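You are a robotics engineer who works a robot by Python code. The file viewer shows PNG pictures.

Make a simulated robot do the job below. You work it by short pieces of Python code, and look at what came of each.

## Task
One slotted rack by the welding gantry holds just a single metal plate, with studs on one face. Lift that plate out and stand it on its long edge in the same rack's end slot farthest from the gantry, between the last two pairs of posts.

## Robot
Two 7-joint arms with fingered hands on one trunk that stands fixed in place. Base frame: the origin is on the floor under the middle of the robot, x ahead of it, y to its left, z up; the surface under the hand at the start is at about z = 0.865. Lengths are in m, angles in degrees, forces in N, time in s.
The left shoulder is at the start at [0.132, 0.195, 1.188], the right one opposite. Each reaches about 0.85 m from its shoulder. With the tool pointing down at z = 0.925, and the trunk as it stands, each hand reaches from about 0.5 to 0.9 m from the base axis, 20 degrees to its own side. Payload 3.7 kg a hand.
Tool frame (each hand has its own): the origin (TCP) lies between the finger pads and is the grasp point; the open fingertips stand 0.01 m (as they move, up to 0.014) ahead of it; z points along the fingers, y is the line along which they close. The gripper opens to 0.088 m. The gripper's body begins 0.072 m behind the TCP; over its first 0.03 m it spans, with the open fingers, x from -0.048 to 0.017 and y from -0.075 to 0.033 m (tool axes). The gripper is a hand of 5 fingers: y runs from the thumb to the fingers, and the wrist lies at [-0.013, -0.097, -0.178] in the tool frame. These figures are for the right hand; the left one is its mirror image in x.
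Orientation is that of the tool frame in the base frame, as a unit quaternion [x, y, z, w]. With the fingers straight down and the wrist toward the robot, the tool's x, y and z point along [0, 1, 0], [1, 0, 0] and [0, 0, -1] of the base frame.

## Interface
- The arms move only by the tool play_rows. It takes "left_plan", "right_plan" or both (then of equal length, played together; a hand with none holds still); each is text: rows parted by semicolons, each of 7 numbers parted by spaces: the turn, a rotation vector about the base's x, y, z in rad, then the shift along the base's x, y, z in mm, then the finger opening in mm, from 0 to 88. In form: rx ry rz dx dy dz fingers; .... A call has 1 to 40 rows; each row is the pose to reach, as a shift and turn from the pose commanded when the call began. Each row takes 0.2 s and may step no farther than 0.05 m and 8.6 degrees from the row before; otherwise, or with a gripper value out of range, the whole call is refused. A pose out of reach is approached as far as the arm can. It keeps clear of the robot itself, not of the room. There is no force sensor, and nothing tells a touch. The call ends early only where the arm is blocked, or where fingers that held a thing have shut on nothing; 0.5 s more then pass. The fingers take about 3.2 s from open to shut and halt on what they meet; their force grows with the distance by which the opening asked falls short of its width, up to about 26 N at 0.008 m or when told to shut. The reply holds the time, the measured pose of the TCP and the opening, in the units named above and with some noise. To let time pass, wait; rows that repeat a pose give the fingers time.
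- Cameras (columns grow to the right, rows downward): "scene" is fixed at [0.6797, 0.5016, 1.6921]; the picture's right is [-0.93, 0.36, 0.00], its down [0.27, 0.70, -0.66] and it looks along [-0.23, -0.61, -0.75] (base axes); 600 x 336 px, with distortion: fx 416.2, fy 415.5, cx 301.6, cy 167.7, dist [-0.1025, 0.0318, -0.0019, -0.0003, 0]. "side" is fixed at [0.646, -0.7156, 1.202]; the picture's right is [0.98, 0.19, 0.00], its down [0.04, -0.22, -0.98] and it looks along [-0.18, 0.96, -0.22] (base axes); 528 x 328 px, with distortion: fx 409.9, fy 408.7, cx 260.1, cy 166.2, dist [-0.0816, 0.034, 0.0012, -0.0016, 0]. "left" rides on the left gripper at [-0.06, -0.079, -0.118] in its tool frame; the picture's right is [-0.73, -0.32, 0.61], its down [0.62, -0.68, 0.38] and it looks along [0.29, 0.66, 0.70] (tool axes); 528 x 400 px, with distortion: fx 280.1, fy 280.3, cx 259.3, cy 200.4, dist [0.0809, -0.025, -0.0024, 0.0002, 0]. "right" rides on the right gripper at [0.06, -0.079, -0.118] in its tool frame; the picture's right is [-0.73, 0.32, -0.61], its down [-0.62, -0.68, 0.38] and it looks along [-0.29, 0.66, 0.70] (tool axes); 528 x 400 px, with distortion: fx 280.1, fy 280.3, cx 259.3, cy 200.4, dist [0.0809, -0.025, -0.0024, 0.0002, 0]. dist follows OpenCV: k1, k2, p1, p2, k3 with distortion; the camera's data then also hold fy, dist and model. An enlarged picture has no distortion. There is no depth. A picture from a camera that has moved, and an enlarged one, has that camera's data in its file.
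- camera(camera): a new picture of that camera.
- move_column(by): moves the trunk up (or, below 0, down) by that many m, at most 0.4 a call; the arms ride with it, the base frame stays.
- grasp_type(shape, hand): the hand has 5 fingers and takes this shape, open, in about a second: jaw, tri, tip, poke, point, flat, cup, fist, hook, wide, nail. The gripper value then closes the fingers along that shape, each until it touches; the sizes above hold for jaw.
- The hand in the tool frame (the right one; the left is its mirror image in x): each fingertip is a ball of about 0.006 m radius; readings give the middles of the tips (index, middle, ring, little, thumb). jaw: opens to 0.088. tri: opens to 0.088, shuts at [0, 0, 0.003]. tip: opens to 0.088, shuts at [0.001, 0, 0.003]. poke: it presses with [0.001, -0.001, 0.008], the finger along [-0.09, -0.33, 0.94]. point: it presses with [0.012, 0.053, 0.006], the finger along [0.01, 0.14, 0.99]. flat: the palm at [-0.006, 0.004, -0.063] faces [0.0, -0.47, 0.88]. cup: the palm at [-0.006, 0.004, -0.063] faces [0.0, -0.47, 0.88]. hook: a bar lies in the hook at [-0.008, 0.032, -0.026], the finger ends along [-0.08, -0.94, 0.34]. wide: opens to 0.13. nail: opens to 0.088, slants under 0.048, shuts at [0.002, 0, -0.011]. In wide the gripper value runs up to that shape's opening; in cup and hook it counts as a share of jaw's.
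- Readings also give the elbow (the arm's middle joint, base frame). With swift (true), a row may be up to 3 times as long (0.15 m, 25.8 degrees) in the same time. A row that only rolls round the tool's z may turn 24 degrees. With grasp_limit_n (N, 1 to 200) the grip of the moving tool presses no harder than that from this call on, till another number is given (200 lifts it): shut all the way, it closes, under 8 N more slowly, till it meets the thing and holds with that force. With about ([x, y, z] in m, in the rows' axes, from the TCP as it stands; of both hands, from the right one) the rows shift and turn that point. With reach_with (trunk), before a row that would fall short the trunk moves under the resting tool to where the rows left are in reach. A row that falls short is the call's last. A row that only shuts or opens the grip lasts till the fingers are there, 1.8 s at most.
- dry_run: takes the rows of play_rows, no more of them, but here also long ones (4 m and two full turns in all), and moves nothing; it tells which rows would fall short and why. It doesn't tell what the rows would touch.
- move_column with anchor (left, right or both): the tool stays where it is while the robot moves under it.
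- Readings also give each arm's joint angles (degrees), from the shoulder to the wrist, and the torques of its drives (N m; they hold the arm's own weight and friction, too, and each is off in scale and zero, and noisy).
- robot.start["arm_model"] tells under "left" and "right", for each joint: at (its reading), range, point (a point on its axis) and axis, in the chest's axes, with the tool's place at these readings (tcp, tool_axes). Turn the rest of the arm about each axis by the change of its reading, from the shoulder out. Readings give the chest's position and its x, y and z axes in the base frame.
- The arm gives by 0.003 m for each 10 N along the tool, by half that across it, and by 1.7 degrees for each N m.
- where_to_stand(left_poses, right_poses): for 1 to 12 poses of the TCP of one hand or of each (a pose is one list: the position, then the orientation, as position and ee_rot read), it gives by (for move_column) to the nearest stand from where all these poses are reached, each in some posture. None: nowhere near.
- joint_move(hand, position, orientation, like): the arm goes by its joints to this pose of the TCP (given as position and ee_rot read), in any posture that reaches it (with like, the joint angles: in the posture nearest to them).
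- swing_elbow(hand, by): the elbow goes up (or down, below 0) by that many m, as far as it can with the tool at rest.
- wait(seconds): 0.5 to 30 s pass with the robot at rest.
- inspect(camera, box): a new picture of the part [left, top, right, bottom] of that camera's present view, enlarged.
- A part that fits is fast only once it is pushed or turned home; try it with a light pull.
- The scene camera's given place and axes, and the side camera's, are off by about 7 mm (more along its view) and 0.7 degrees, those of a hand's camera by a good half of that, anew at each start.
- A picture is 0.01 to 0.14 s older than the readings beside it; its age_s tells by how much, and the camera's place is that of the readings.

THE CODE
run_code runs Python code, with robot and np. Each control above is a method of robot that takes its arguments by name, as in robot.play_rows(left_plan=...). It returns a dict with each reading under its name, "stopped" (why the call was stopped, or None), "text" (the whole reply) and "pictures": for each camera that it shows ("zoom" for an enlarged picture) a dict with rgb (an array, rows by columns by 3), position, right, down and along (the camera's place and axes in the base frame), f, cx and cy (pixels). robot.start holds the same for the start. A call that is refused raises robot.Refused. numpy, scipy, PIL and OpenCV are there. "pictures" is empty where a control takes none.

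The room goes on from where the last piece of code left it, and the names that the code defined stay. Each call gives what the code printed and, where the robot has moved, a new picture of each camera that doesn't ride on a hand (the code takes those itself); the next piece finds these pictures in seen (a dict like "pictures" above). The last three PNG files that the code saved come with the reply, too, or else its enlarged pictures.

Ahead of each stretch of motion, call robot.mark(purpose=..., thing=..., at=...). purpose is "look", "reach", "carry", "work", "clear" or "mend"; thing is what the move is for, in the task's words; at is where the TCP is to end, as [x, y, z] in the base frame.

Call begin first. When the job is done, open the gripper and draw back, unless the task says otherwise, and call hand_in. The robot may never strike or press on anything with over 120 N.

Request:
begin()

```text
The code runs in /workdir/runs/start0.
clock: 0.0
left_position: [0.4594, 0.2811, 1.1968]
left_ee_rot: [0.707, 0.707, 0.0, 0.0]
left_finger_gap: 0.0878
left_shape: jaw
left_fingertips: [[-0.006, 0.0489, 0.002], [0.0077, 0.0496, 0.0031], [0.0229, 0.0506, -0.0002], [0.0361, 0.0481, -0.0159], [0.0, -0.05, 0.0015]]
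left_joint angles: [82.7, 64.8, -17.3, 132.7, 83.0, -115.2, 51.4]
left_joint torques: [11.0, 4.84, 4.98, -1.82, -0.33, 0.42, 0.02]
left_elbow: [0.2839, 0.4936, 1.1574]
right_position: [0.599, -0.1391, 1.1949]
right_ee_rot: [0.707, 0.707, 0.0, -0.001]
right_finger_gap: 0.0874
right_shape: jaw
right_fingertips: [[0.0054, 0.0491, 0.0024], [-0.0096, 0.0503, 0.003], [-0.0229, 0.0502, 0.0001], [-0.036, 0.0479, -0.0164], [0.0001, -0.0496, 0.0019]]
right_joint angles: [111.0, 42.4, -62.2, 110.2, -110.4, 102.2, -120.0]
right_joint torques: [19.36, -1.97, 4.32, -1.93, -0.24, -0.45, -0.16]
right_elbow: [0.394, -0.4023, 1.2247]
trunk travel left (down, up): [-0.208, 0.208]
chest position: [0.1132, -0.0011, 1.1938]
chest axes: [[0.9609, 0.0, -0.277], [0.0, 1.0, 0.0], [0.277, 0.0, 0.9609]]
at 0 s; pictures: scene, side
```

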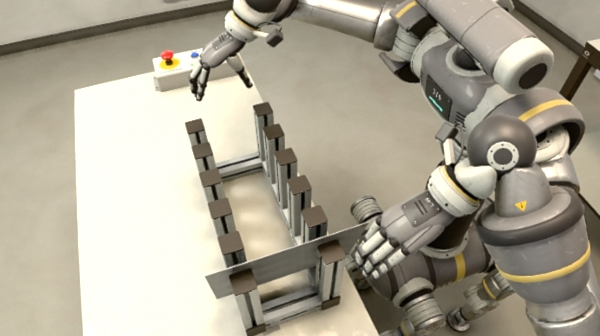

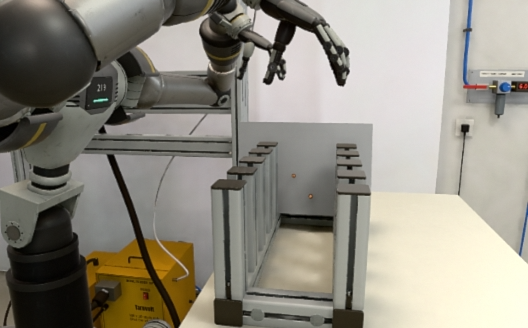

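```python
from PIL import Image
import cv2
print(robot.start.keys())
print(robot.start['arm_model'])
def sv(p,name,s=1):
    im=Image.fromarray(p['rgb'])
    if s!=1: im=im.resize((int(im.width*s),int(im.height*s)),Image.LANCZOS)
    im.save(name)
P={}
for c in ['scene','side','left','right']:
    r=robot.camera(camera=c); P[c]=r['pictures'][c]
    print(c,{k:v for k,v in P[c].items() if k!='rgb'})
sv(P['scene'],'a.png',2.5); sv(P['left'],'b.png',2); sv(P['right'],'c.png',2)
```

```text
dict_keys(['stopped', 'text', 'clock', 'left_position', 'left_ee_rot', 'left_finger_gap', 'left_shape', 'left_fingertips', 'left_joint angles', 'left_joint torques', 'left_elbow', 'right_position', 'right_ee_rot', 'right_finger_gap', 'right_shape', 'right_fingertips', 'right_joint angles', 'right_joint torques', 'right_elbow', 'trunk travel left (down, up)', 'chest position', 'chest axes', 'pictures', 'arm_model'])
{'left': {'at': [82.69, 64.85, -17.31, 132.72, 82.99, -115.17, 51.36], 'range': [[-66.0, 170.0], [-23.0, 147.0], [-147.0, 147.0], [2.0, 144.0], [-164.0, 164.0], [-115.0, 115.0], [-172.0, 172.0]], 'point': [[0.02, 0.125, 0.0], [0.02, 0.195, 0.0], [0.0621, 0.2854, -0.0054], [0.172, 0.4924, 0.0094], [0.1891, 0.4403, 0.0963], [0.189, 0.2926, 0.244], [0.233, 0.2926, 0.211]], 'axis': [[0.0, -1.0, 0.0], [0.1272, 0.0, 0.9919], [-0.4216, -0.9052, 0.0541], [0.8193, -0.4058, -0.4051], [0.0005, 0.707, -0.7072], [-0.4692, -0.6244, -0.6245], [-0.7995, -0.0001, 0.6007]], 'slides': [False, False, False, False, False, False, False], 'tcp': [0.3314, 0.28, 0.1], 'tool_axes': [[0.0, 1.0, 0.0001], [0.9609, 0.0, 0.277], [0.277, 0.0001, -0.9609]]}, 'right': {'at': [111.02, 42.36, -62.16, 110.23, -110.36, 102.16, -120.01], 'range': [[-66.0, 170.0], [-23.0, 147.0], [-147.0, 147.0], [2.0, 144.0], [-164.0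, 164.0], [-115.0, 115.0], [-172.0, 172.0]], 'point': [[0.02, -0.125, 0.0], [0.02, -0.195, 0.0], [0.0889, -0.2623, 0.0265], [0.2612, -0.3997, 0.1077], [0.297, -0.3287, 0.1728], [0.3234, -0.1519, 0.281], [0.3673, -0.1519, 0.248]], 'axis': [[0.0, -1.0, 0.0], [0.3588, 0.0, -0.9334], [0.6897, -0.6738, 0.2651], [-0.611, -0.3451, 0.7125], [0.1261, 0.8461, 0.5179], [-0.5201, 0.501, -0.6918], [0.7992, -0.0002, -0.601]], 'slides': [False, False, False, False, False, False, False], 'tcp': [0.4657, -0.1394, 0.1369], 'tool_axes': [[0.0007, 1.0, 0.0006], [0.961, -0.0009, 0.2766], [0.2766, 0.0004, -0.961]]}}
scene {'position': array([0.6797, 0.5016, 1.6921]), 'right': array([-0.9341,  0.3571,  0.    ]), 'down': array([ 0.2689,  0.7035, -0.6579]), 'along': array([-0.2349, -0.6145, -0.7531]), 'f': 416.2, 'cx': 301.6, 'cy': 167.7, 'fy': 415.5, 'dist': array([-0.1025,  0.0318, -0.0019, -0.0003,  0.    ]), 'model': 'radial', 'age_s': 0.129}
side {'position': array([ 0.646 , -0.7156,  1.202 ]), 'right': array([0.982 , 0.1888, 0.    ]), 'down': array([ 0.0414, -0.2152, -0.9757]), 'along': array([-0.1842,  0.9582, -0.2191]), 'f': 409.9, 'cx': 260.1, 'cy': 166.2, 'fy': 408.7, 'dist': array([-0.0816,  0.034 ,  0.0012, -0.0016,  0.    ]), 'model': 'radial', 'age_s': 0.105}
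left {'position': array([0.3807, 0.22  , 1.3146]), 'right': array([-0.3209, -0.7259, -0.6083]), 'down': array([-0.6803,  0.6235, -0.3853]), 'along': array([ 0.659 ,  0.2902, -0.6939]), 'f': 280.1, 'cx': 259.3, 'cy': 200.4, 'fy': 280.3, 'dist': array([ 0.0809, -0.025 , -0.0024,  0.0002,  0.    ]), 'model': 'radial', 'age_s': 0.113}
right {'position': array([ 0.5193, -0.0802,  1.3148]), 'right': array([ 0.3223, -0.7262,  0.6073]), 'down': array([-0.6816, -0.6232, -0.3835]), 'along': array([ 0.6569, -0.2903, -0.6959]), 'f': 280.1, 'cx': 259.3, 'cy': 200.4, 'fy': 280.3, 'dist': array([ 0.0809, -0.025 , -0.0024,  0.0002,  0.    ]), 'model': 'radial', 'age_s': 0.126}
at 0 s; pictures: a.png, b.png, c.png
```

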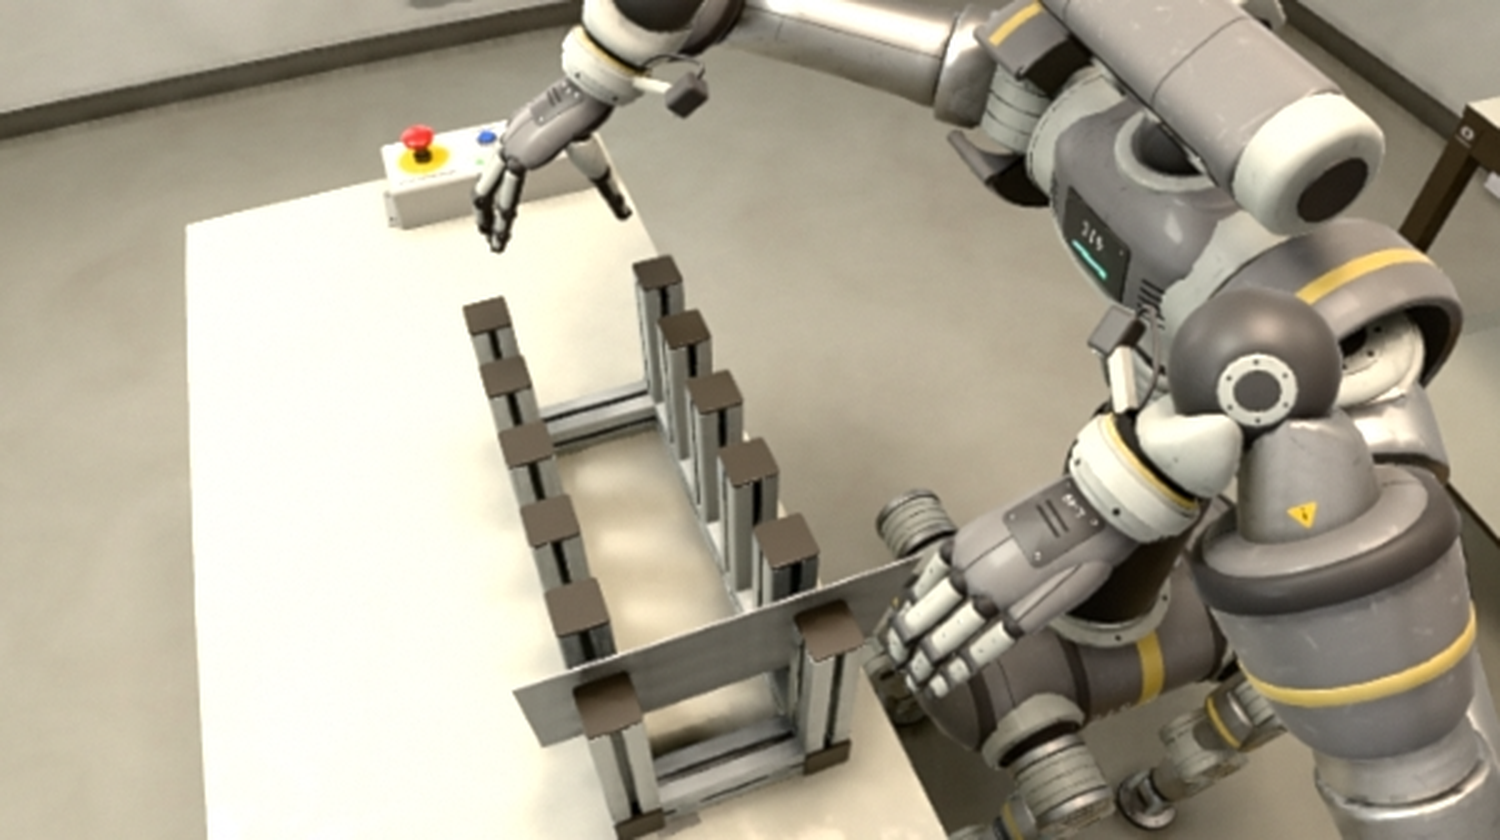

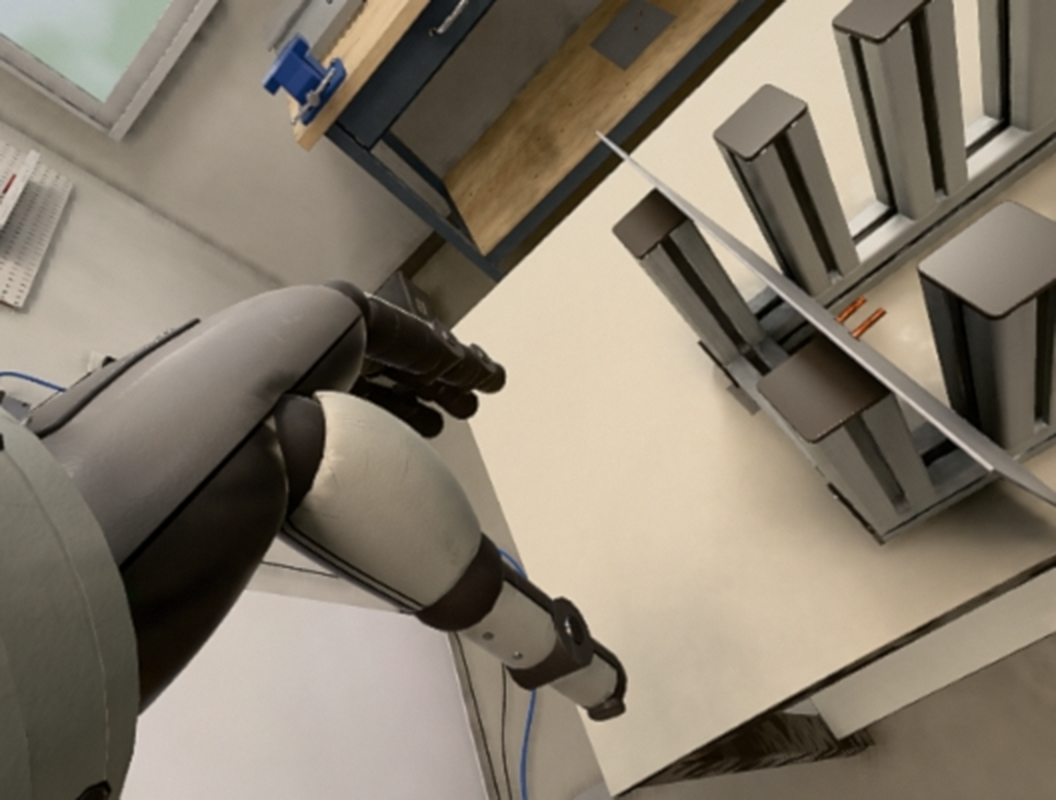

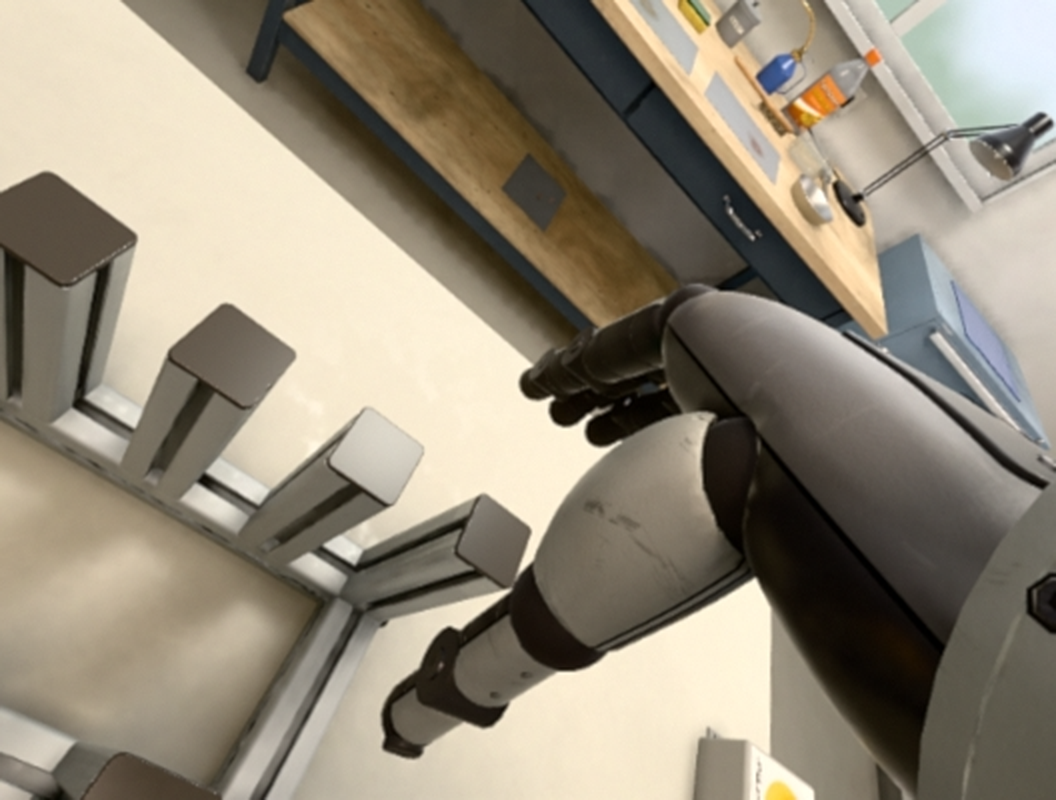

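```python
def zoom(c,box,name):
    r=robot.inspect(camera=c,box=box); p=r['pictures']['zoom']; sv(p,name); print(name,p['rgb'].shape,{k:v for k,v in p.items() if k!='rgb'}); return p
sv(P['side'],'a.png',2.5)
Z1=zoom('side',[195,105,395,328],'b.png')
Z2=zoom('scene',[170,90,390,336],'c.png')
```

```text
b.png (328, 528, 3) {'position': array([ 0.646 , -0.7156,  1.202 ]), 'right': array([0.982 , 0.1888, 0.    ]), 'down': array([ 0.0414, -0.2152, -0.9757]), 'along': array([-0.1842,  0.9582, -0.2191]), 'f': 591.4, 'cx': 211.9, 'cy': 89.6, 'age_s': 0.105}
c.png (332, 600, 3) {'position': array([0.6797, 0.5016, 1.6921]), 'right': array([-0.9341,  0.3571,  0.    ]), 'down': array([ 0.2689,  0.7035, -0.6579]), 'along': array([-0.2349, -0.6145, -0.7531]), 'f': 547.5, 'cx': 329.4, 'cy': 103.5, 'age_s': 0.129}
at 0 s; pictures: a.png, b.png, c.png
```

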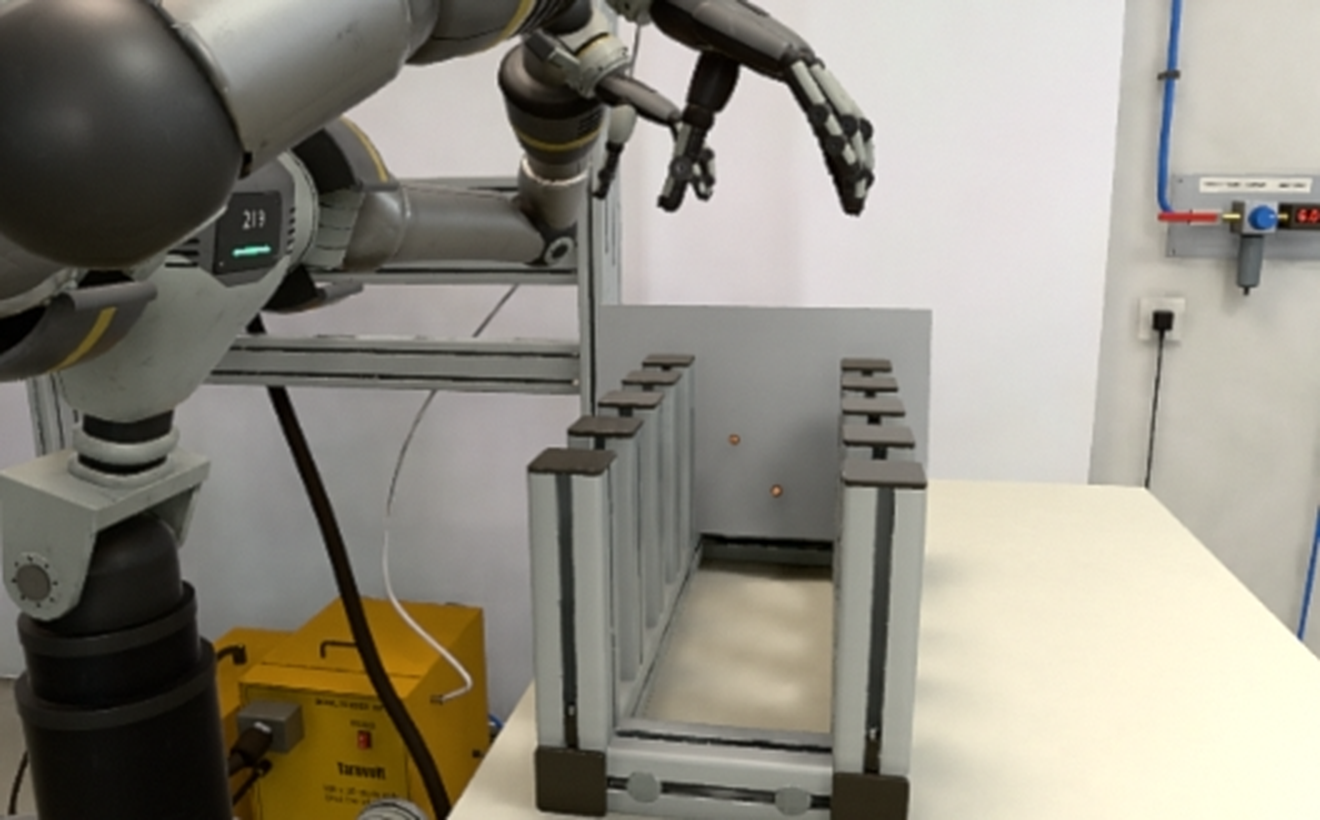

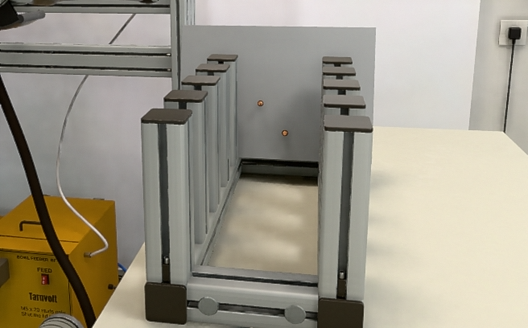

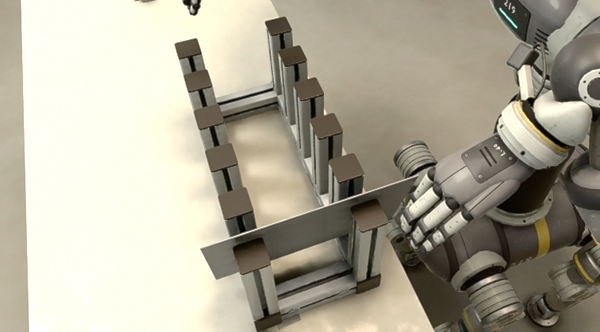

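```python
def zoom(c,box,name,s=2):
    r=robot.inspect(camera=c,box=box); p=r['pictures']['zoom']; sv(p,name,s); print(name,p['rgb'].shape,{k:v for k,v in p.items() if k in('f','cx','cy')}); return p
S1=zoom('scene',[175,95,315,205],'a.png')
S2=zoom('scene',[190,195,380,301],'b.png')
D1=zoom('side',[205,110,385,222],'c.png')
```

```text
a.png (332, 600, 3) {'f': 1239.7, 'cx': 470.6, 'cy': 219.1}
b.png (332, 600, 3) {'f': 1269.7, 'cx': 351.9, 'cy': -83.6}
c.png (328, 528, 3) {'f': 1186.4, 'cx': 161.1, 'cy': 164.8}
at 0 s; pictures: a.png, b.png, c.png
```

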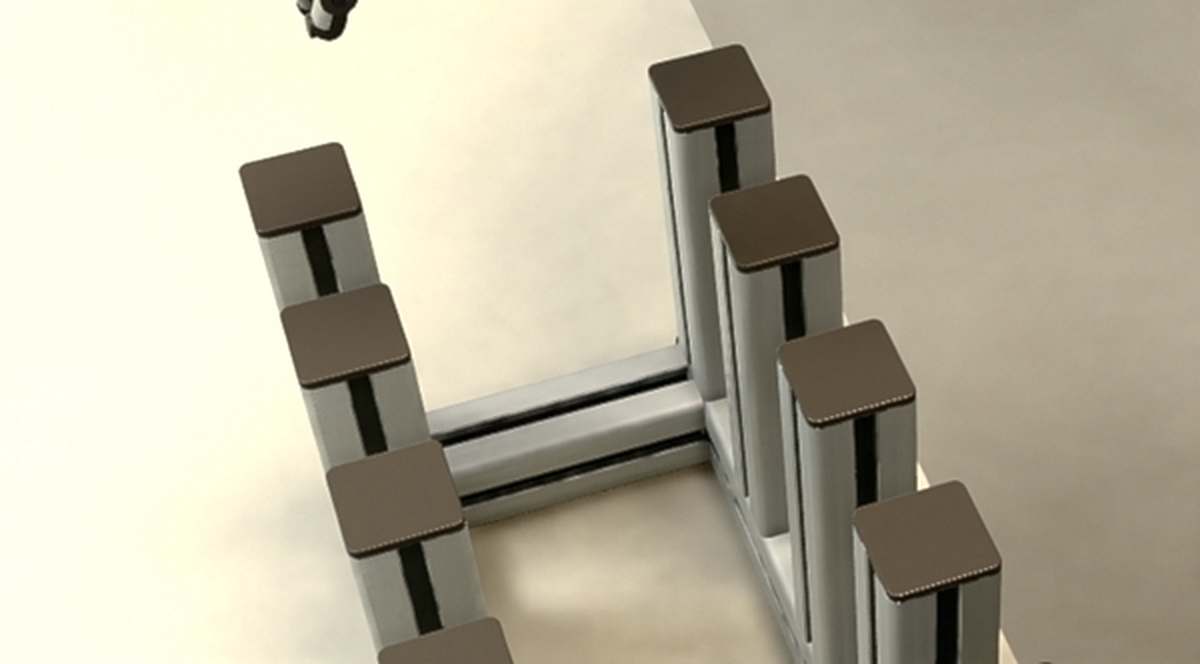

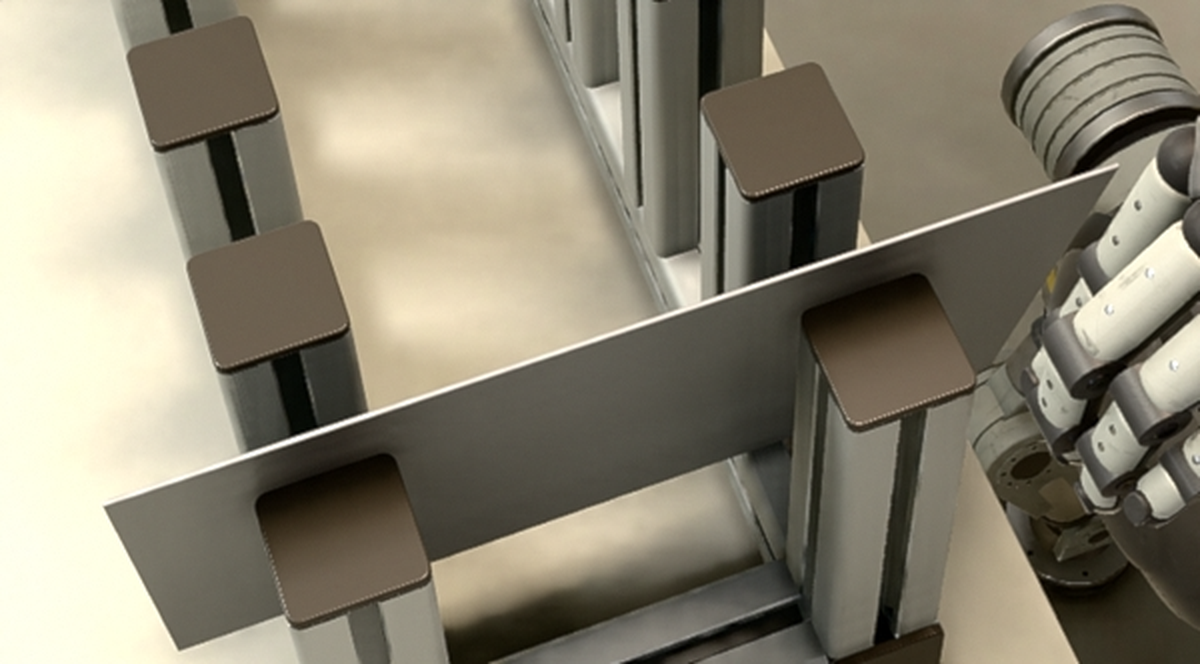

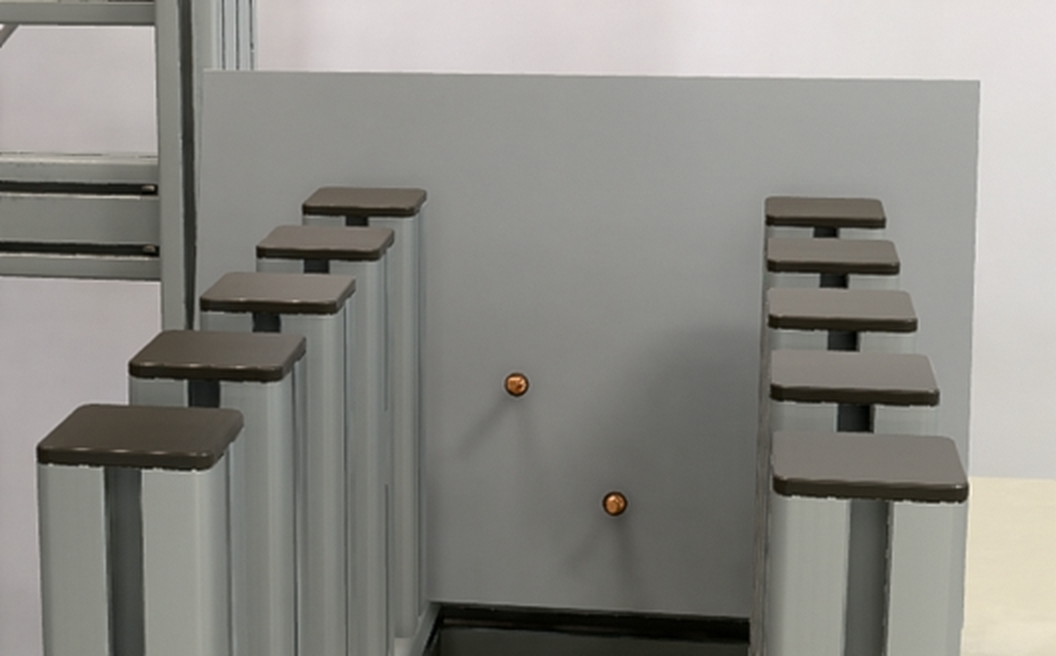

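```python
L1=zoom('left',[290,0,528,180],'a.png')
L2=zoom('left',[330,130,528,280],'b.png')
R1=zoom('right',[0,75,300,330],'c.png')
```

```text
a.png (399, 528, 3) {'f': 642.8, 'cx': -63.3, 'cy': 442.4}
b.png (399, 528, 3) {'f': 753.6, 'cx': -169.4, 'cy': 187.0}
c.png (399, 528, 3) {'f': 446.1, 'cx': 412.6, 'cy': 195.6}
at 0 s; pictures: a.png, b.png, c.png
```

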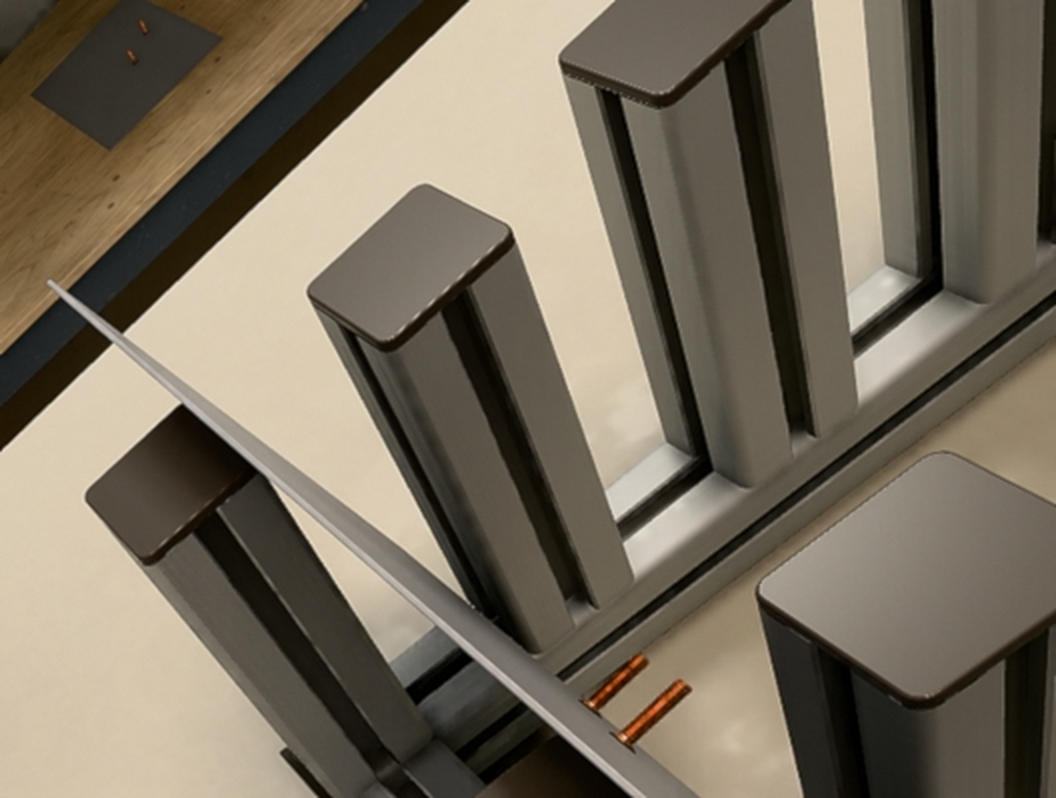

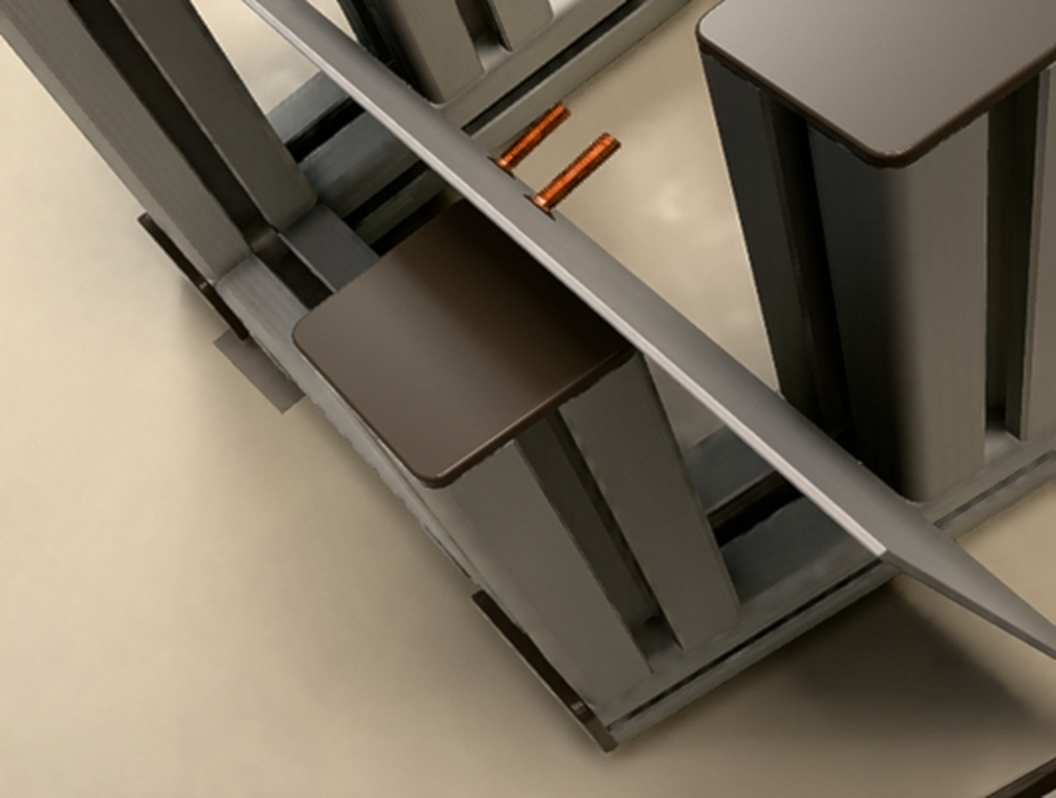

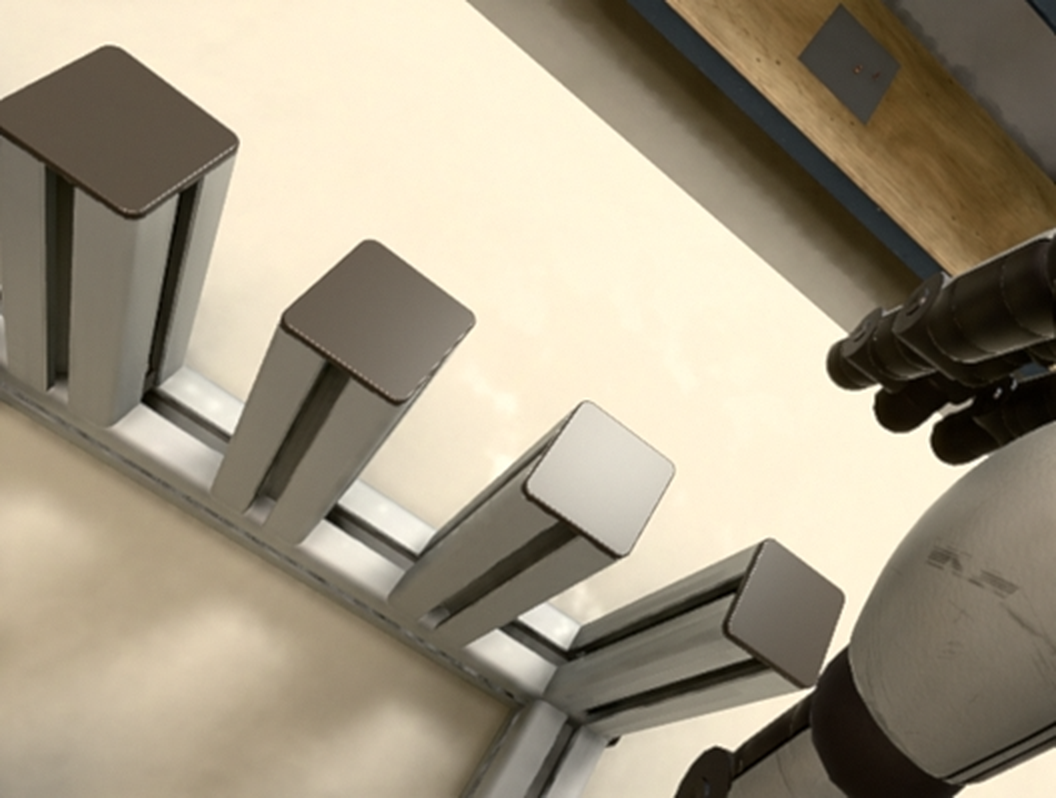

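```python
from scipy.optimize import least_squares
from scipy.spatial.transform import Rotation as Rot
np.set_printoptions(precision=4,suppress=True,linewidth=150)
def proj(p,X,corr=None):
    X=np.atleast_2d(X); R=np.array([p['right'],p['down'],p['along']]); c=np.array(p['position'])
    if corr is not None:
        c=c+R.T@corr[:3]; R=Rot.from_rotvec(corr[3:]).as_matrix()@R
    q=(X-c)@R.T; x=q[:,0]/q[:,2]; y=q[:,1]/q[:,2]
    if 'dist' in p and p['dist'] is not None:
        k1,k2,p1,p2,k3=p['dist']; r2=x*x+y*y; s=1+k1*r2+k2*r2*r2
        x,y=x*s+2*p1*x*y+p2*(r2+2*x*x), y*s+p1*(r2+2*y*y)+2*p2*x*y
    return np.c_[p['f']*x+p['cx'],p.get('fy',p['f'])*y+p['cy']]
def diag(c):
    h=[np.r_[a,1.] for a in c]; x=np.cross(np.cross(h[0],h[2]),np.cross(h[1],h[3])); return x[:2]/x[2]
caps=[
(S1,'scene',1,0,[(238,165),(340,141),(362,208),(257,234)]),
(S1,'scene',1,1,[(280,309),(386,283),(411,356),(302,384)]),
(S1,'scene',1,2,[(326,469),(439,439),(465,521),(351,553)]),
(S1,'scene',0,0,[(648,66),(742,43),(772,104),(675,129)]),
(S1,'scene',0,1,[(708,199),(806,173),(840,241),(739,268)]),
(S1,'scene',0,2,[(777,346),(879,318),(917,394),(812,424)]),
(S1,'scene',0,3,[(852,511),(960,480),(1003,565),(892,599)]),
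(S2,'scene',1,3,[(125,48),(247,14),(279,110),(153,147)]),
(S2,'scene',1,4,[(186,258),(316,219),(351,326),(218,369)]),
(S2,'scene',1,5,[(254,497),(392,452),(432,574),(290,625)]),
(S2,'scene',0,4,[(699,96),(818,61),(866,158),(744,197)]),
(S2,'scene',0,5,[(800,311),(924,271),(978,381),(850,428)]),
(D1,'side',0,0,[(37,452),(213,457),(246,409),(76,404)]),
(D1,'side',0,1,[(128,364),(283,368),(308,334),(158,331)]),
(D1,'side',0,2,[(200,299),(338,302),(357,275),(225,272)]),
(D1,'side',0,3,[(256,247),(380,250),(396,228),(276,226)]),
(D1,'side',0,4,[(302,204),(416,206),(428,189),(320,187)]),
(D1,'side',1,0,[(773,479),(969,485),(953,436),(772,431)]),
(D1,'side',1,1,[(770,388),(939,392),(928,354),(771,350)]),
(D1,'side',1,2,[(768,316),(918,319),(908,291),(768,289)]),
(D1,'side',1,3,[(766,260),(900,262),(894,240),(766,238)]),
(D1,'side',1,4,[(765,214),(886,216),(881,199),(765,197)]),
(L1,'left',1,4,[(305,294),(424,180),(516,230),(387,346)]),
(L1,'left',1,5,[(83,494),(185,403),(258,467),(147,561)]),
(L2,'left',0,5,[(288,332),(467,197),(640,350),(432,487)]),
(R1,'right',1,3,[(-18,114),(108,41),(242,138),(132,214)]),
(R1,'right',1,2,[(279,319),(369,236),(479,317),(399,403)]),
(R1,'right',1,1,[(522,487),(585,398),(678,467),(625,558)]),
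(R1,'right',1,0,[(724,629),(768,536),(847,597),(812,688)]),
]
# free points: plate top far, top near, bottom far, stud tips
pts={'TF':[(S2,'scene',(105,503)),(D1,'side',(980,81)),(L1,'left',(49,282))],
     'TN':[(S2,'scene',(1117,165)),(D1,'side',(204,70)),(L2,'left',(884,555))],
     's1':[(D1,'side',(516,385)),(L1,'left',(686,686)),(L2,'left',(614,140))],
     's2':[(D1,'side',(615,505)),(L1,'left',(643,660)),(L2,'left',(565,108))]}
cams=['scene','side','left','right']
def px(u): return (np.array(u,float)+0.5)/2-0.5
def rackpt(x,row,i,dx=0,dy=0,dz=0):
    cx,cy,zt,yaw,w,pit,s=x[:7]
    a=np.array([np.cos(yaw),np.sin(yaw),0]); b=np.array([-np.sin(yaw),np.cos(yaw),0])
    return np.array([cx,cy,zt+dz])+a*((row-.5)*w+dx)+b*((i-2.5)*pit+dy)
def res(x,corners=True):
    r=[]; C={c:x[7+6*k:13+6*k] for k,c in enumerate(cams)}
    s=x[6]/2
    for p,c,row,i,cs in caps:
        r+=list((proj(p,rackpt(x,row,i),C[c])[0]-px(diag(cs)))/0.8)
        if corners:
            q=proj(p,np.array([rackpt(x,row,i,a*s,b*s) for a,b in[(1,1),(1,-1),(-1,-1),(-1,1)]]),C[c])
            q0=q-q.mean(0); u=px(cs); u0=u-u.mean(0)
            for k in range(4):
                j=np.argmin(np.linalg.norm(q0-u0[k],axis=1)); r+=list((q0[j]-u0[k])/1.5)
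    for k,(n,ob) in enumerate(pts.items()):
        X=x[31+3*k:34+3*k]
        for p,c,u in ob: r+=list((proj(p,X,C[c])[0]-px(u))/1.0)
    for c in cams:
        f=1 if c in('scene','side') else .6
        r+=list(C[c][:3]/(np.array([.004,.004,.007])*f))+list(C[c][3:]/(np.radians(.45)*f))
    return np.array(r)
x0=np.r_[0.6,0,1.06,0,0.16,0.08,0.04,np.zeros(24),[.72,.2,1.1],[.42,.2,1.1],[.55,.15,1],[.58,.15,.95]]
s=least_squares(lambda x:res(x,False),x0); s=least_squares(res,s.x); X=s.x
sd=np.sqrt(np.diag(np.linalg.inv(s.jac.T@s.jac)))
print(X[:7],np.degrees(X[3]),sd[:7]); print(X[7:31].reshape(4,6)); print(X[31:].reshape(-1,3)); print(np.sqrt(np.mean(s.fun**2)),np.abs(s.fun).max())
CORR={c:X[7+6*k:13+6*k] for k,c in enumerate(cams)}
for row in(0,1):
    print(np.array([rackpt(X,row,i) for i in range(6)]))
```

```text
[ 0.5874 -0.0097  1.0608  0.0083  0.159   0.0799 -0.0387] 0.4776284531307622 [0.0019 0.0018 0.0024 0.0026 0.0009 0.0005 0.0003]
[[ 0.0009  0.0018 -0.0082  0.0035  0.0049  0.0073]
 [ 0.      0.0009  0.0068  0.0007 -0.004  -0.0093]
 [ 0.0016 -0.0006 -0.0055  0.0004 -0.0032  0.0027]
 [ 0.0001 -0.0009  0.0032  0.0018 -0.     -0.0058]]
[[0.721  0.179  1.0972]
 [0.4333 0.1761 1.0971]
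 [0.5582 0.13   0.9887]
 [0.5957 0.1206 0.9477]]
0.5281385045378496 2.4691665250873975
[[ 0.5096 -0.21    1.0608]
 [ 0.5089 -0.1301  1.0608]
 [ 0.5082 -0.0503  1.0608]
 [ 0.5076  0.0296  1.0608]
 [ 0.5069  0.1095  1.0608]
 [ 0.5062  0.1893  1.0608]]
[[ 0.6686 -0.2087  1.0608]
 [ 0.6679 -0.1288  1.0608]
 [ 0.6672 -0.0489  1.0608]
 [ 0.6666  0.0309  1.0608]
 [ 0.6659  0.1108  1.0608]
 [ 0.6652  0.1907  1.0608]]
at 0 s; pictures: none, as the robot has not moved
```

```python
def ray(p,u,corr=None):
    R=np.array([p['right'],p['down'],p['along']]); c=np.array(p['position'])
    if corr is not None:
        c=c+R.T@corr[:3]; R=Rot.from_rotvec(corr[3:]).as_matrix()@R
    u=np.array(u,float)
    if 'dist' in p and p['dist'] is not None:
        K=np.array([[p['f'],0,p['cx']],[0,p.get('fy',p['f']),p['cy']],[0,0,1]])
        xy=cv2.undistortPoints(u.reshape(1,1,2),K,np.array(p['dist'])).ravel()
    else: xy=(u-[p['cx'],p['cy']])/p['f']
    d=R.T@np.r_[xy,1]; return c,d/np.linalg.norm(d)
def onplane(p,u,corr,p0,n):
    c,d=ray(p,u,corr); n=np.array(n,float); return c+d*((np.array(p0)-c)@n)/(d@n)
TF,TN=X[31:34],X[34:37]
a=(TF-TN)/np.linalg.norm(TF-TN); print(np.linalg.norm(TF-TN))
c,d1=ray(D1,px((430,601)),CORR['side']); _,d2=ray(D1,px((750,618)),CORR['side'])
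BF=onplane(S2,px((179,649)),CORR['scene'],c,np.cross(d1,d2)); print('BF',BF,np.linalg.norm(BF-TF),np.degrees(np.arctan2(TF[1]-BF[1],TF[2]-BF[2])))
print(onplane(S2,px((179,649)),CORR['scene'],TF,a))
def overlay(p,c,segs,name,s=2,corr=None):
    im=cv2.resize(p['rgb'],None,fx=s,fy=s,interpolation=cv2.INTER_CUBIC).copy()
    for A,B,col in segs:
        L=np.linspace(A,B,12); 
        if np.min((L-p['position'])@p['along'])<0.02: continue
        q=(proj(p,L,CORR[c] if corr is None else corr)+.5)*s-.5
        cv2.polylines(im,[np.round(q*16).astype(np.int32)],False,col,1,cv2.LINE_AA,4)
    Image.fromarray(im).save(name)
def racksegs(zr=0.905):
    S=[]
    for row in(0,1):
        for i in range(6):
            cs=[rackpt(X,row,i,a*.02,b*.02) for a,b in[(1,1),(1,-1),(-1,-1),(-1,1)]]
            for k in range(4):
                S.append((cs[k],cs[k-1],(0,255,0)))
                S.append((np.r_[cs[k][:2],zr],np.r_[cs[k-1][:2],zr],(0,200,255)))
    return S
BN=BF+TN-TF
pl=[(TF,TN,(255,0,0)),(TN,BN,(255,0,0)),(BN,BF,(255,0,0)),(BF,TF,(255,0,0))]
overlay(L1,'left',racksegs()+pl,'a.png'); overlay(L2,'left',racksegs()+pl,'b.png'); overlay(R1,'right',racksegs()+pl,'c.png')
```

```text
0.28767316918155
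BF [0.7214 0.1317 0.9037] 0.19910903439022787 13.729181279798706
[0.7215 0.1311 0.9024]
at 0 s; pictures: a.png, b.png, c.png
```

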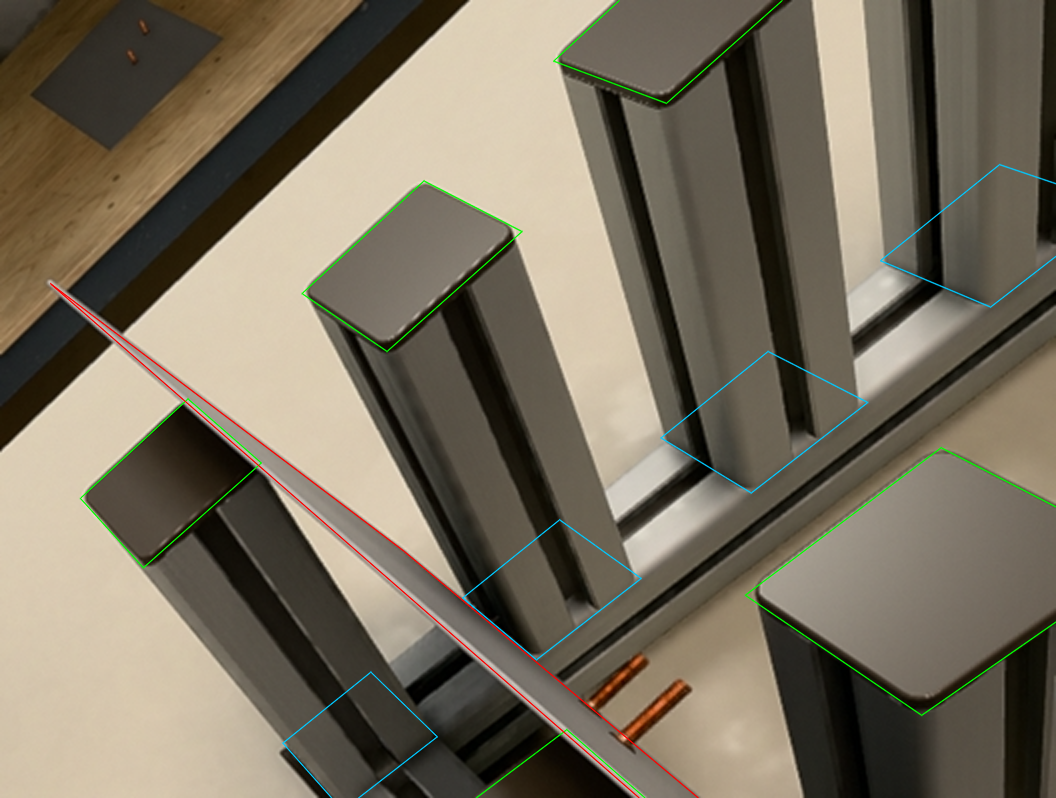

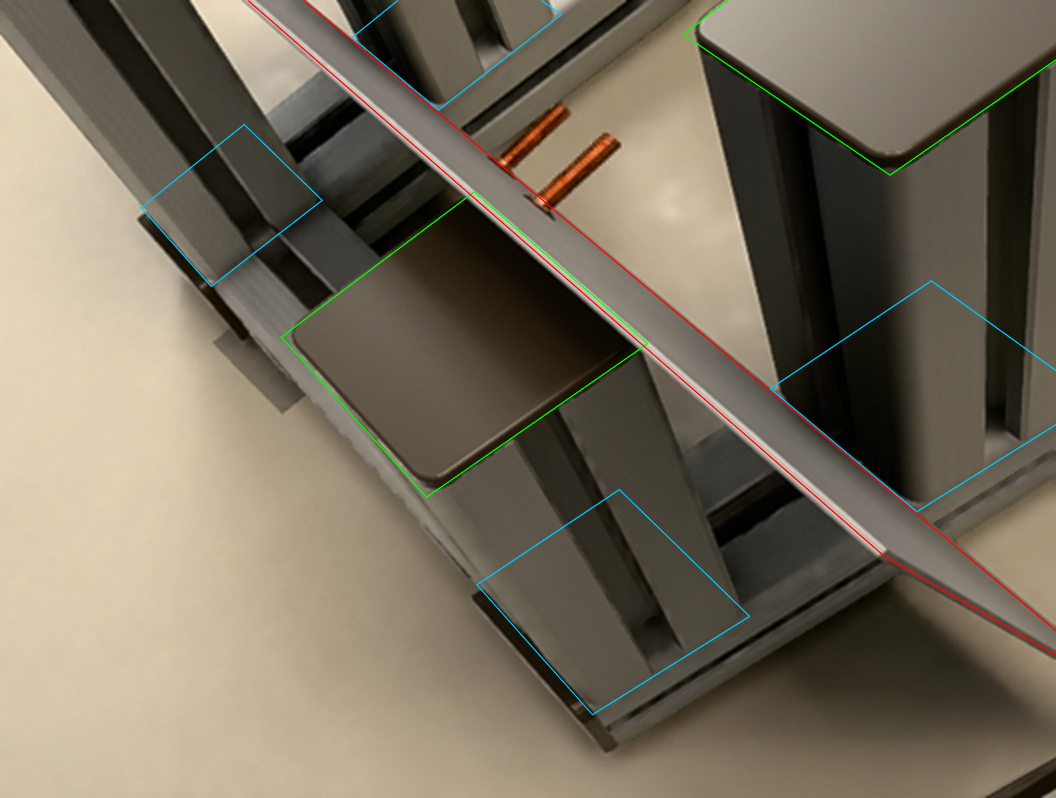

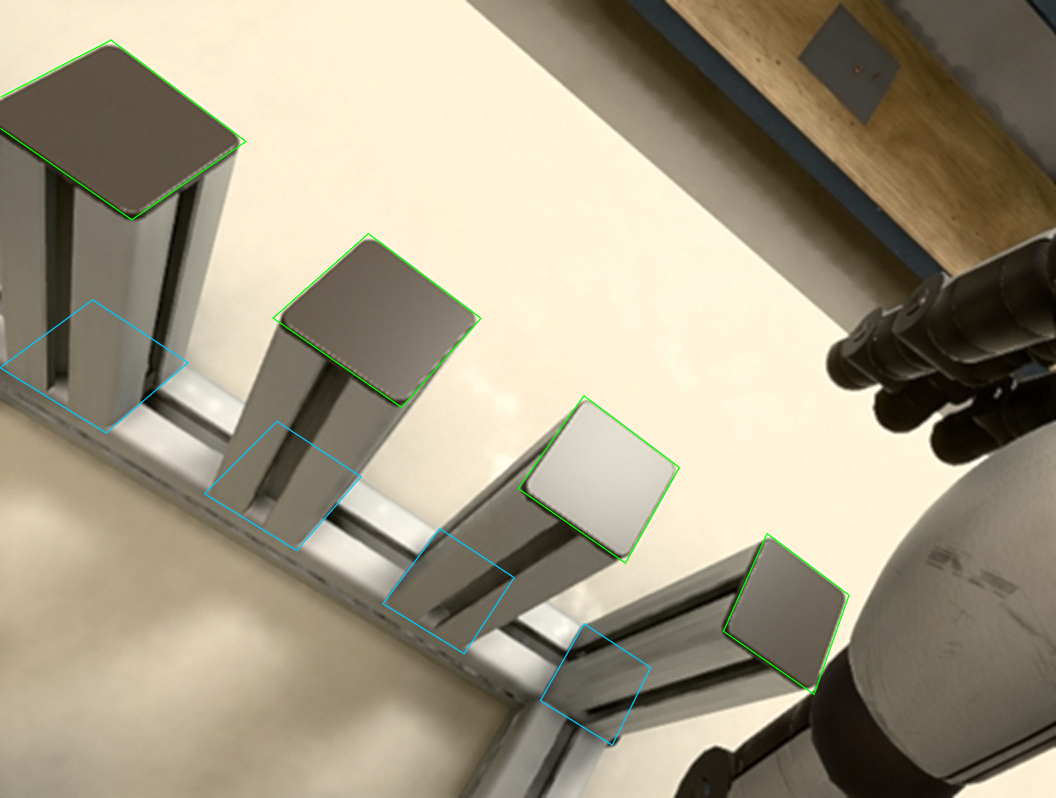

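```python
yaw=X[3]
Rz=Rot.from_rotvec([0,0,yaw])
RL0=Rot.from_matrix(np.array([[1,0,0],[0,-1,0],[0,0,-1]]).T)
RR0=Rot.from_matrix(np.array([[-1,0,0],[0,1,0],[0,0,-1]]).T)
def ori(R0,lean): return Rz*Rot.from_rotvec([-np.radians(lean),0,0])*R0
top=(TF+TN)/2; lean0=13.7
dn=ori(RL0,lean0).apply([0,0,1]); print(top,dn)
G=top+dn*0.025
keys=[(G-dn*0.06,lean0),(G,lean0),([G[0],0.15,1.08],0),([G[0],0.15,1.27],0),([G[0],0,1.275],0),([0.58,-0.169,1.27],0),([0.58,-0.169,1.08],0),([0.58,-0.147,1.075],9)]
for h,R0 in(('left',RL0),('right',RR0)):
    poses=[list(map(float,np.r_[p,ori(R0,l).as_quat()])) for p,l in keys]
    print(h,robot.where_to_stand(**{h+'_poses':poses})['text'])
    p0=np.array(robot.start[h+'_position']); r0=Rot.from_quat(robot.start[h+'_ee_rot'])
    rows=';'.join(' '.join('%.4f'%v for v in np.r_[(ori(R0,l)*r0.inv()).as_rotvec(),(np.array(p)-p0)*1000,50]) for p,l in keys)
    r=robot.dry_run(**{h+'_plan':rows}); print(r['text']); print(r.keys())
```

```text
[0.5772 0.1775 1.0971] [ 0.002  -0.2368 -0.9715]
left by: 0.1
left hand would fall short: row 6, 7, 8 (row 6: the arm would meet the other arm; short by 0.048 m and 0.0 degrees; another posture of the arm reaches the last pose; with reach_with the robot looks for a place from which the rows are in reach)
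left fingertips at the last pose, as now bent (base frame): [[0.575, -0.197, 1.081], [0.589, -0.198, 1.08], [0.603, -0.197, 1.083], [0.616, -0.193, 1.099], [0.579, -0.099, 1.067]]
dict_keys(['stopped', 'text', 'left hand would fall short', 'left fingertips at the last pose, as now bent (base frame)', 'pictures'])
right by: -0.1
right hand would fall short: row 1, 2, 3, 4, 5, 6, 7, 8 (row 1: joint 7 at its end (1 is at the shoulder); short by 0.087 m and 24.0 degrees; another posture of the arm reaches the last pose; with reach_with the robot looks for a place from which the rows are in reach)
right fingertips at the last pose, as now bent (base frame): [[0.574, -0.099, 1.066], [0.588, -0.098, 1.065], [0.602, -0.098, 1.068], [0.615, -0.097, 1.084], [0.58, -0.197, 1.083]]
dict_keys(['stopped', 'text', 'right hand would fall short', 'right fingertips at the last pose, as now bent (base frame)', 'pictures'])
at 0 s; pictures: scene, side
```

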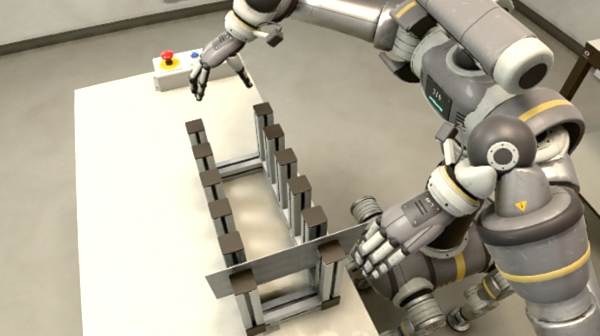

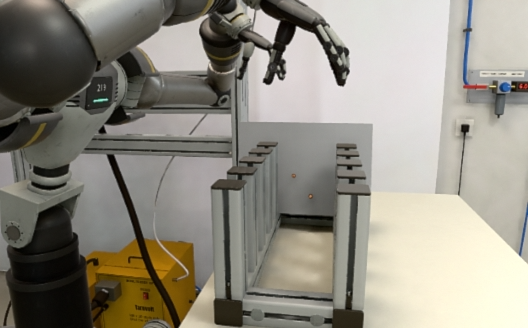

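```python
cmd={h:(np.array(robot.start[h+'_position']),Rot.from_quat([.70711,.70711,0,0])) for h in('left','right')}
def rows(h,poses):
    p0,r0=cmd[h]
    return ';'.join(' '.join('%.5f'%v for v in np.r_[(r*r0.inv()).as_rotvec(),(np.array(p)-p0)*1000,g]) for p,r,g in poses)
RP=np.array([0.45,-0.36,1.21]); RRot=Rot.from_rotvec([0,0,np.radians(25)])*cmd['right'][1]
for zz in(1.27,1.29,1.31):
    ks=[(G-dn*0.06,lean0),(G,lean0),([G[0],0.15,1.08],0),([G[0],0.15,zz],0),([G[0],0,zz],0),([0.58,-0.169,zz],0),([0.58,-0.169,1.08],0),([0.58,-0.147,1.075],9),([0.58,-0.135,1.18],9)]
    r=robot.dry_run(left_plan=rows('left',[(p,ori(RL0,l),50) for p,l in ks]),right_plan=rows('right',[(RP,RRot,88)]*len(ks))); print(r['text'])
```

```text
every row is in reach
left fingertips at the last pose, as now bent (base frame): [[0.575, -0.185, 1.186], [0.589, -0.186, 1.185], [0.603, -0.185, 1.188], [0.616, -0.181, 1.204], [0.579, -0.087, 1.172]]
right fingertips at the last pose, as now bent (base frame): [[0.492, -0.335, 1.209], [0.499, -0.347, 1.208], [0.505, -0.36, 1.211], [0.508, -0.373, 1.227], [0.404, -0.381, 1.21]]
every row is in reach
left fingertips at the last pose, as now bent (base frame): [[0.575, -0.185, 1.186], [0.589, -0.186, 1.185], [0.603, -0.185, 1.188], [0.616, -0.181, 1.204], [0.579, -0.087, 1.172]]
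right fingertips at the last pose, as now bent (base frame): [[0.492, -0.335, 1.209], [0.499, -0.347, 1.208], [0.505, -0.36, 1.211], [0.508, -0.373, 1.227], [0.404, -0.381, 1.21]]
every row is in reach
left fingertips at the last pose, as now bent (base frame): [[0.575, -0.185, 1.186], [0.589, -0.186, 1.185], [0.603, -0.185, 1.188], [0.616, -0.181, 1.204], [0.579, -0.087, 1.172]]
right fingertips at the last pose, as now bent (base frame): [[0.492, -0.335, 1.209], [0.499, -0.347, 1.208], [0.505, -0.36, 1.211], [0.508, -0.373, 1.227], [0.404, -0.381, 1.21]]
at 0 s; pictures: scene, side
```

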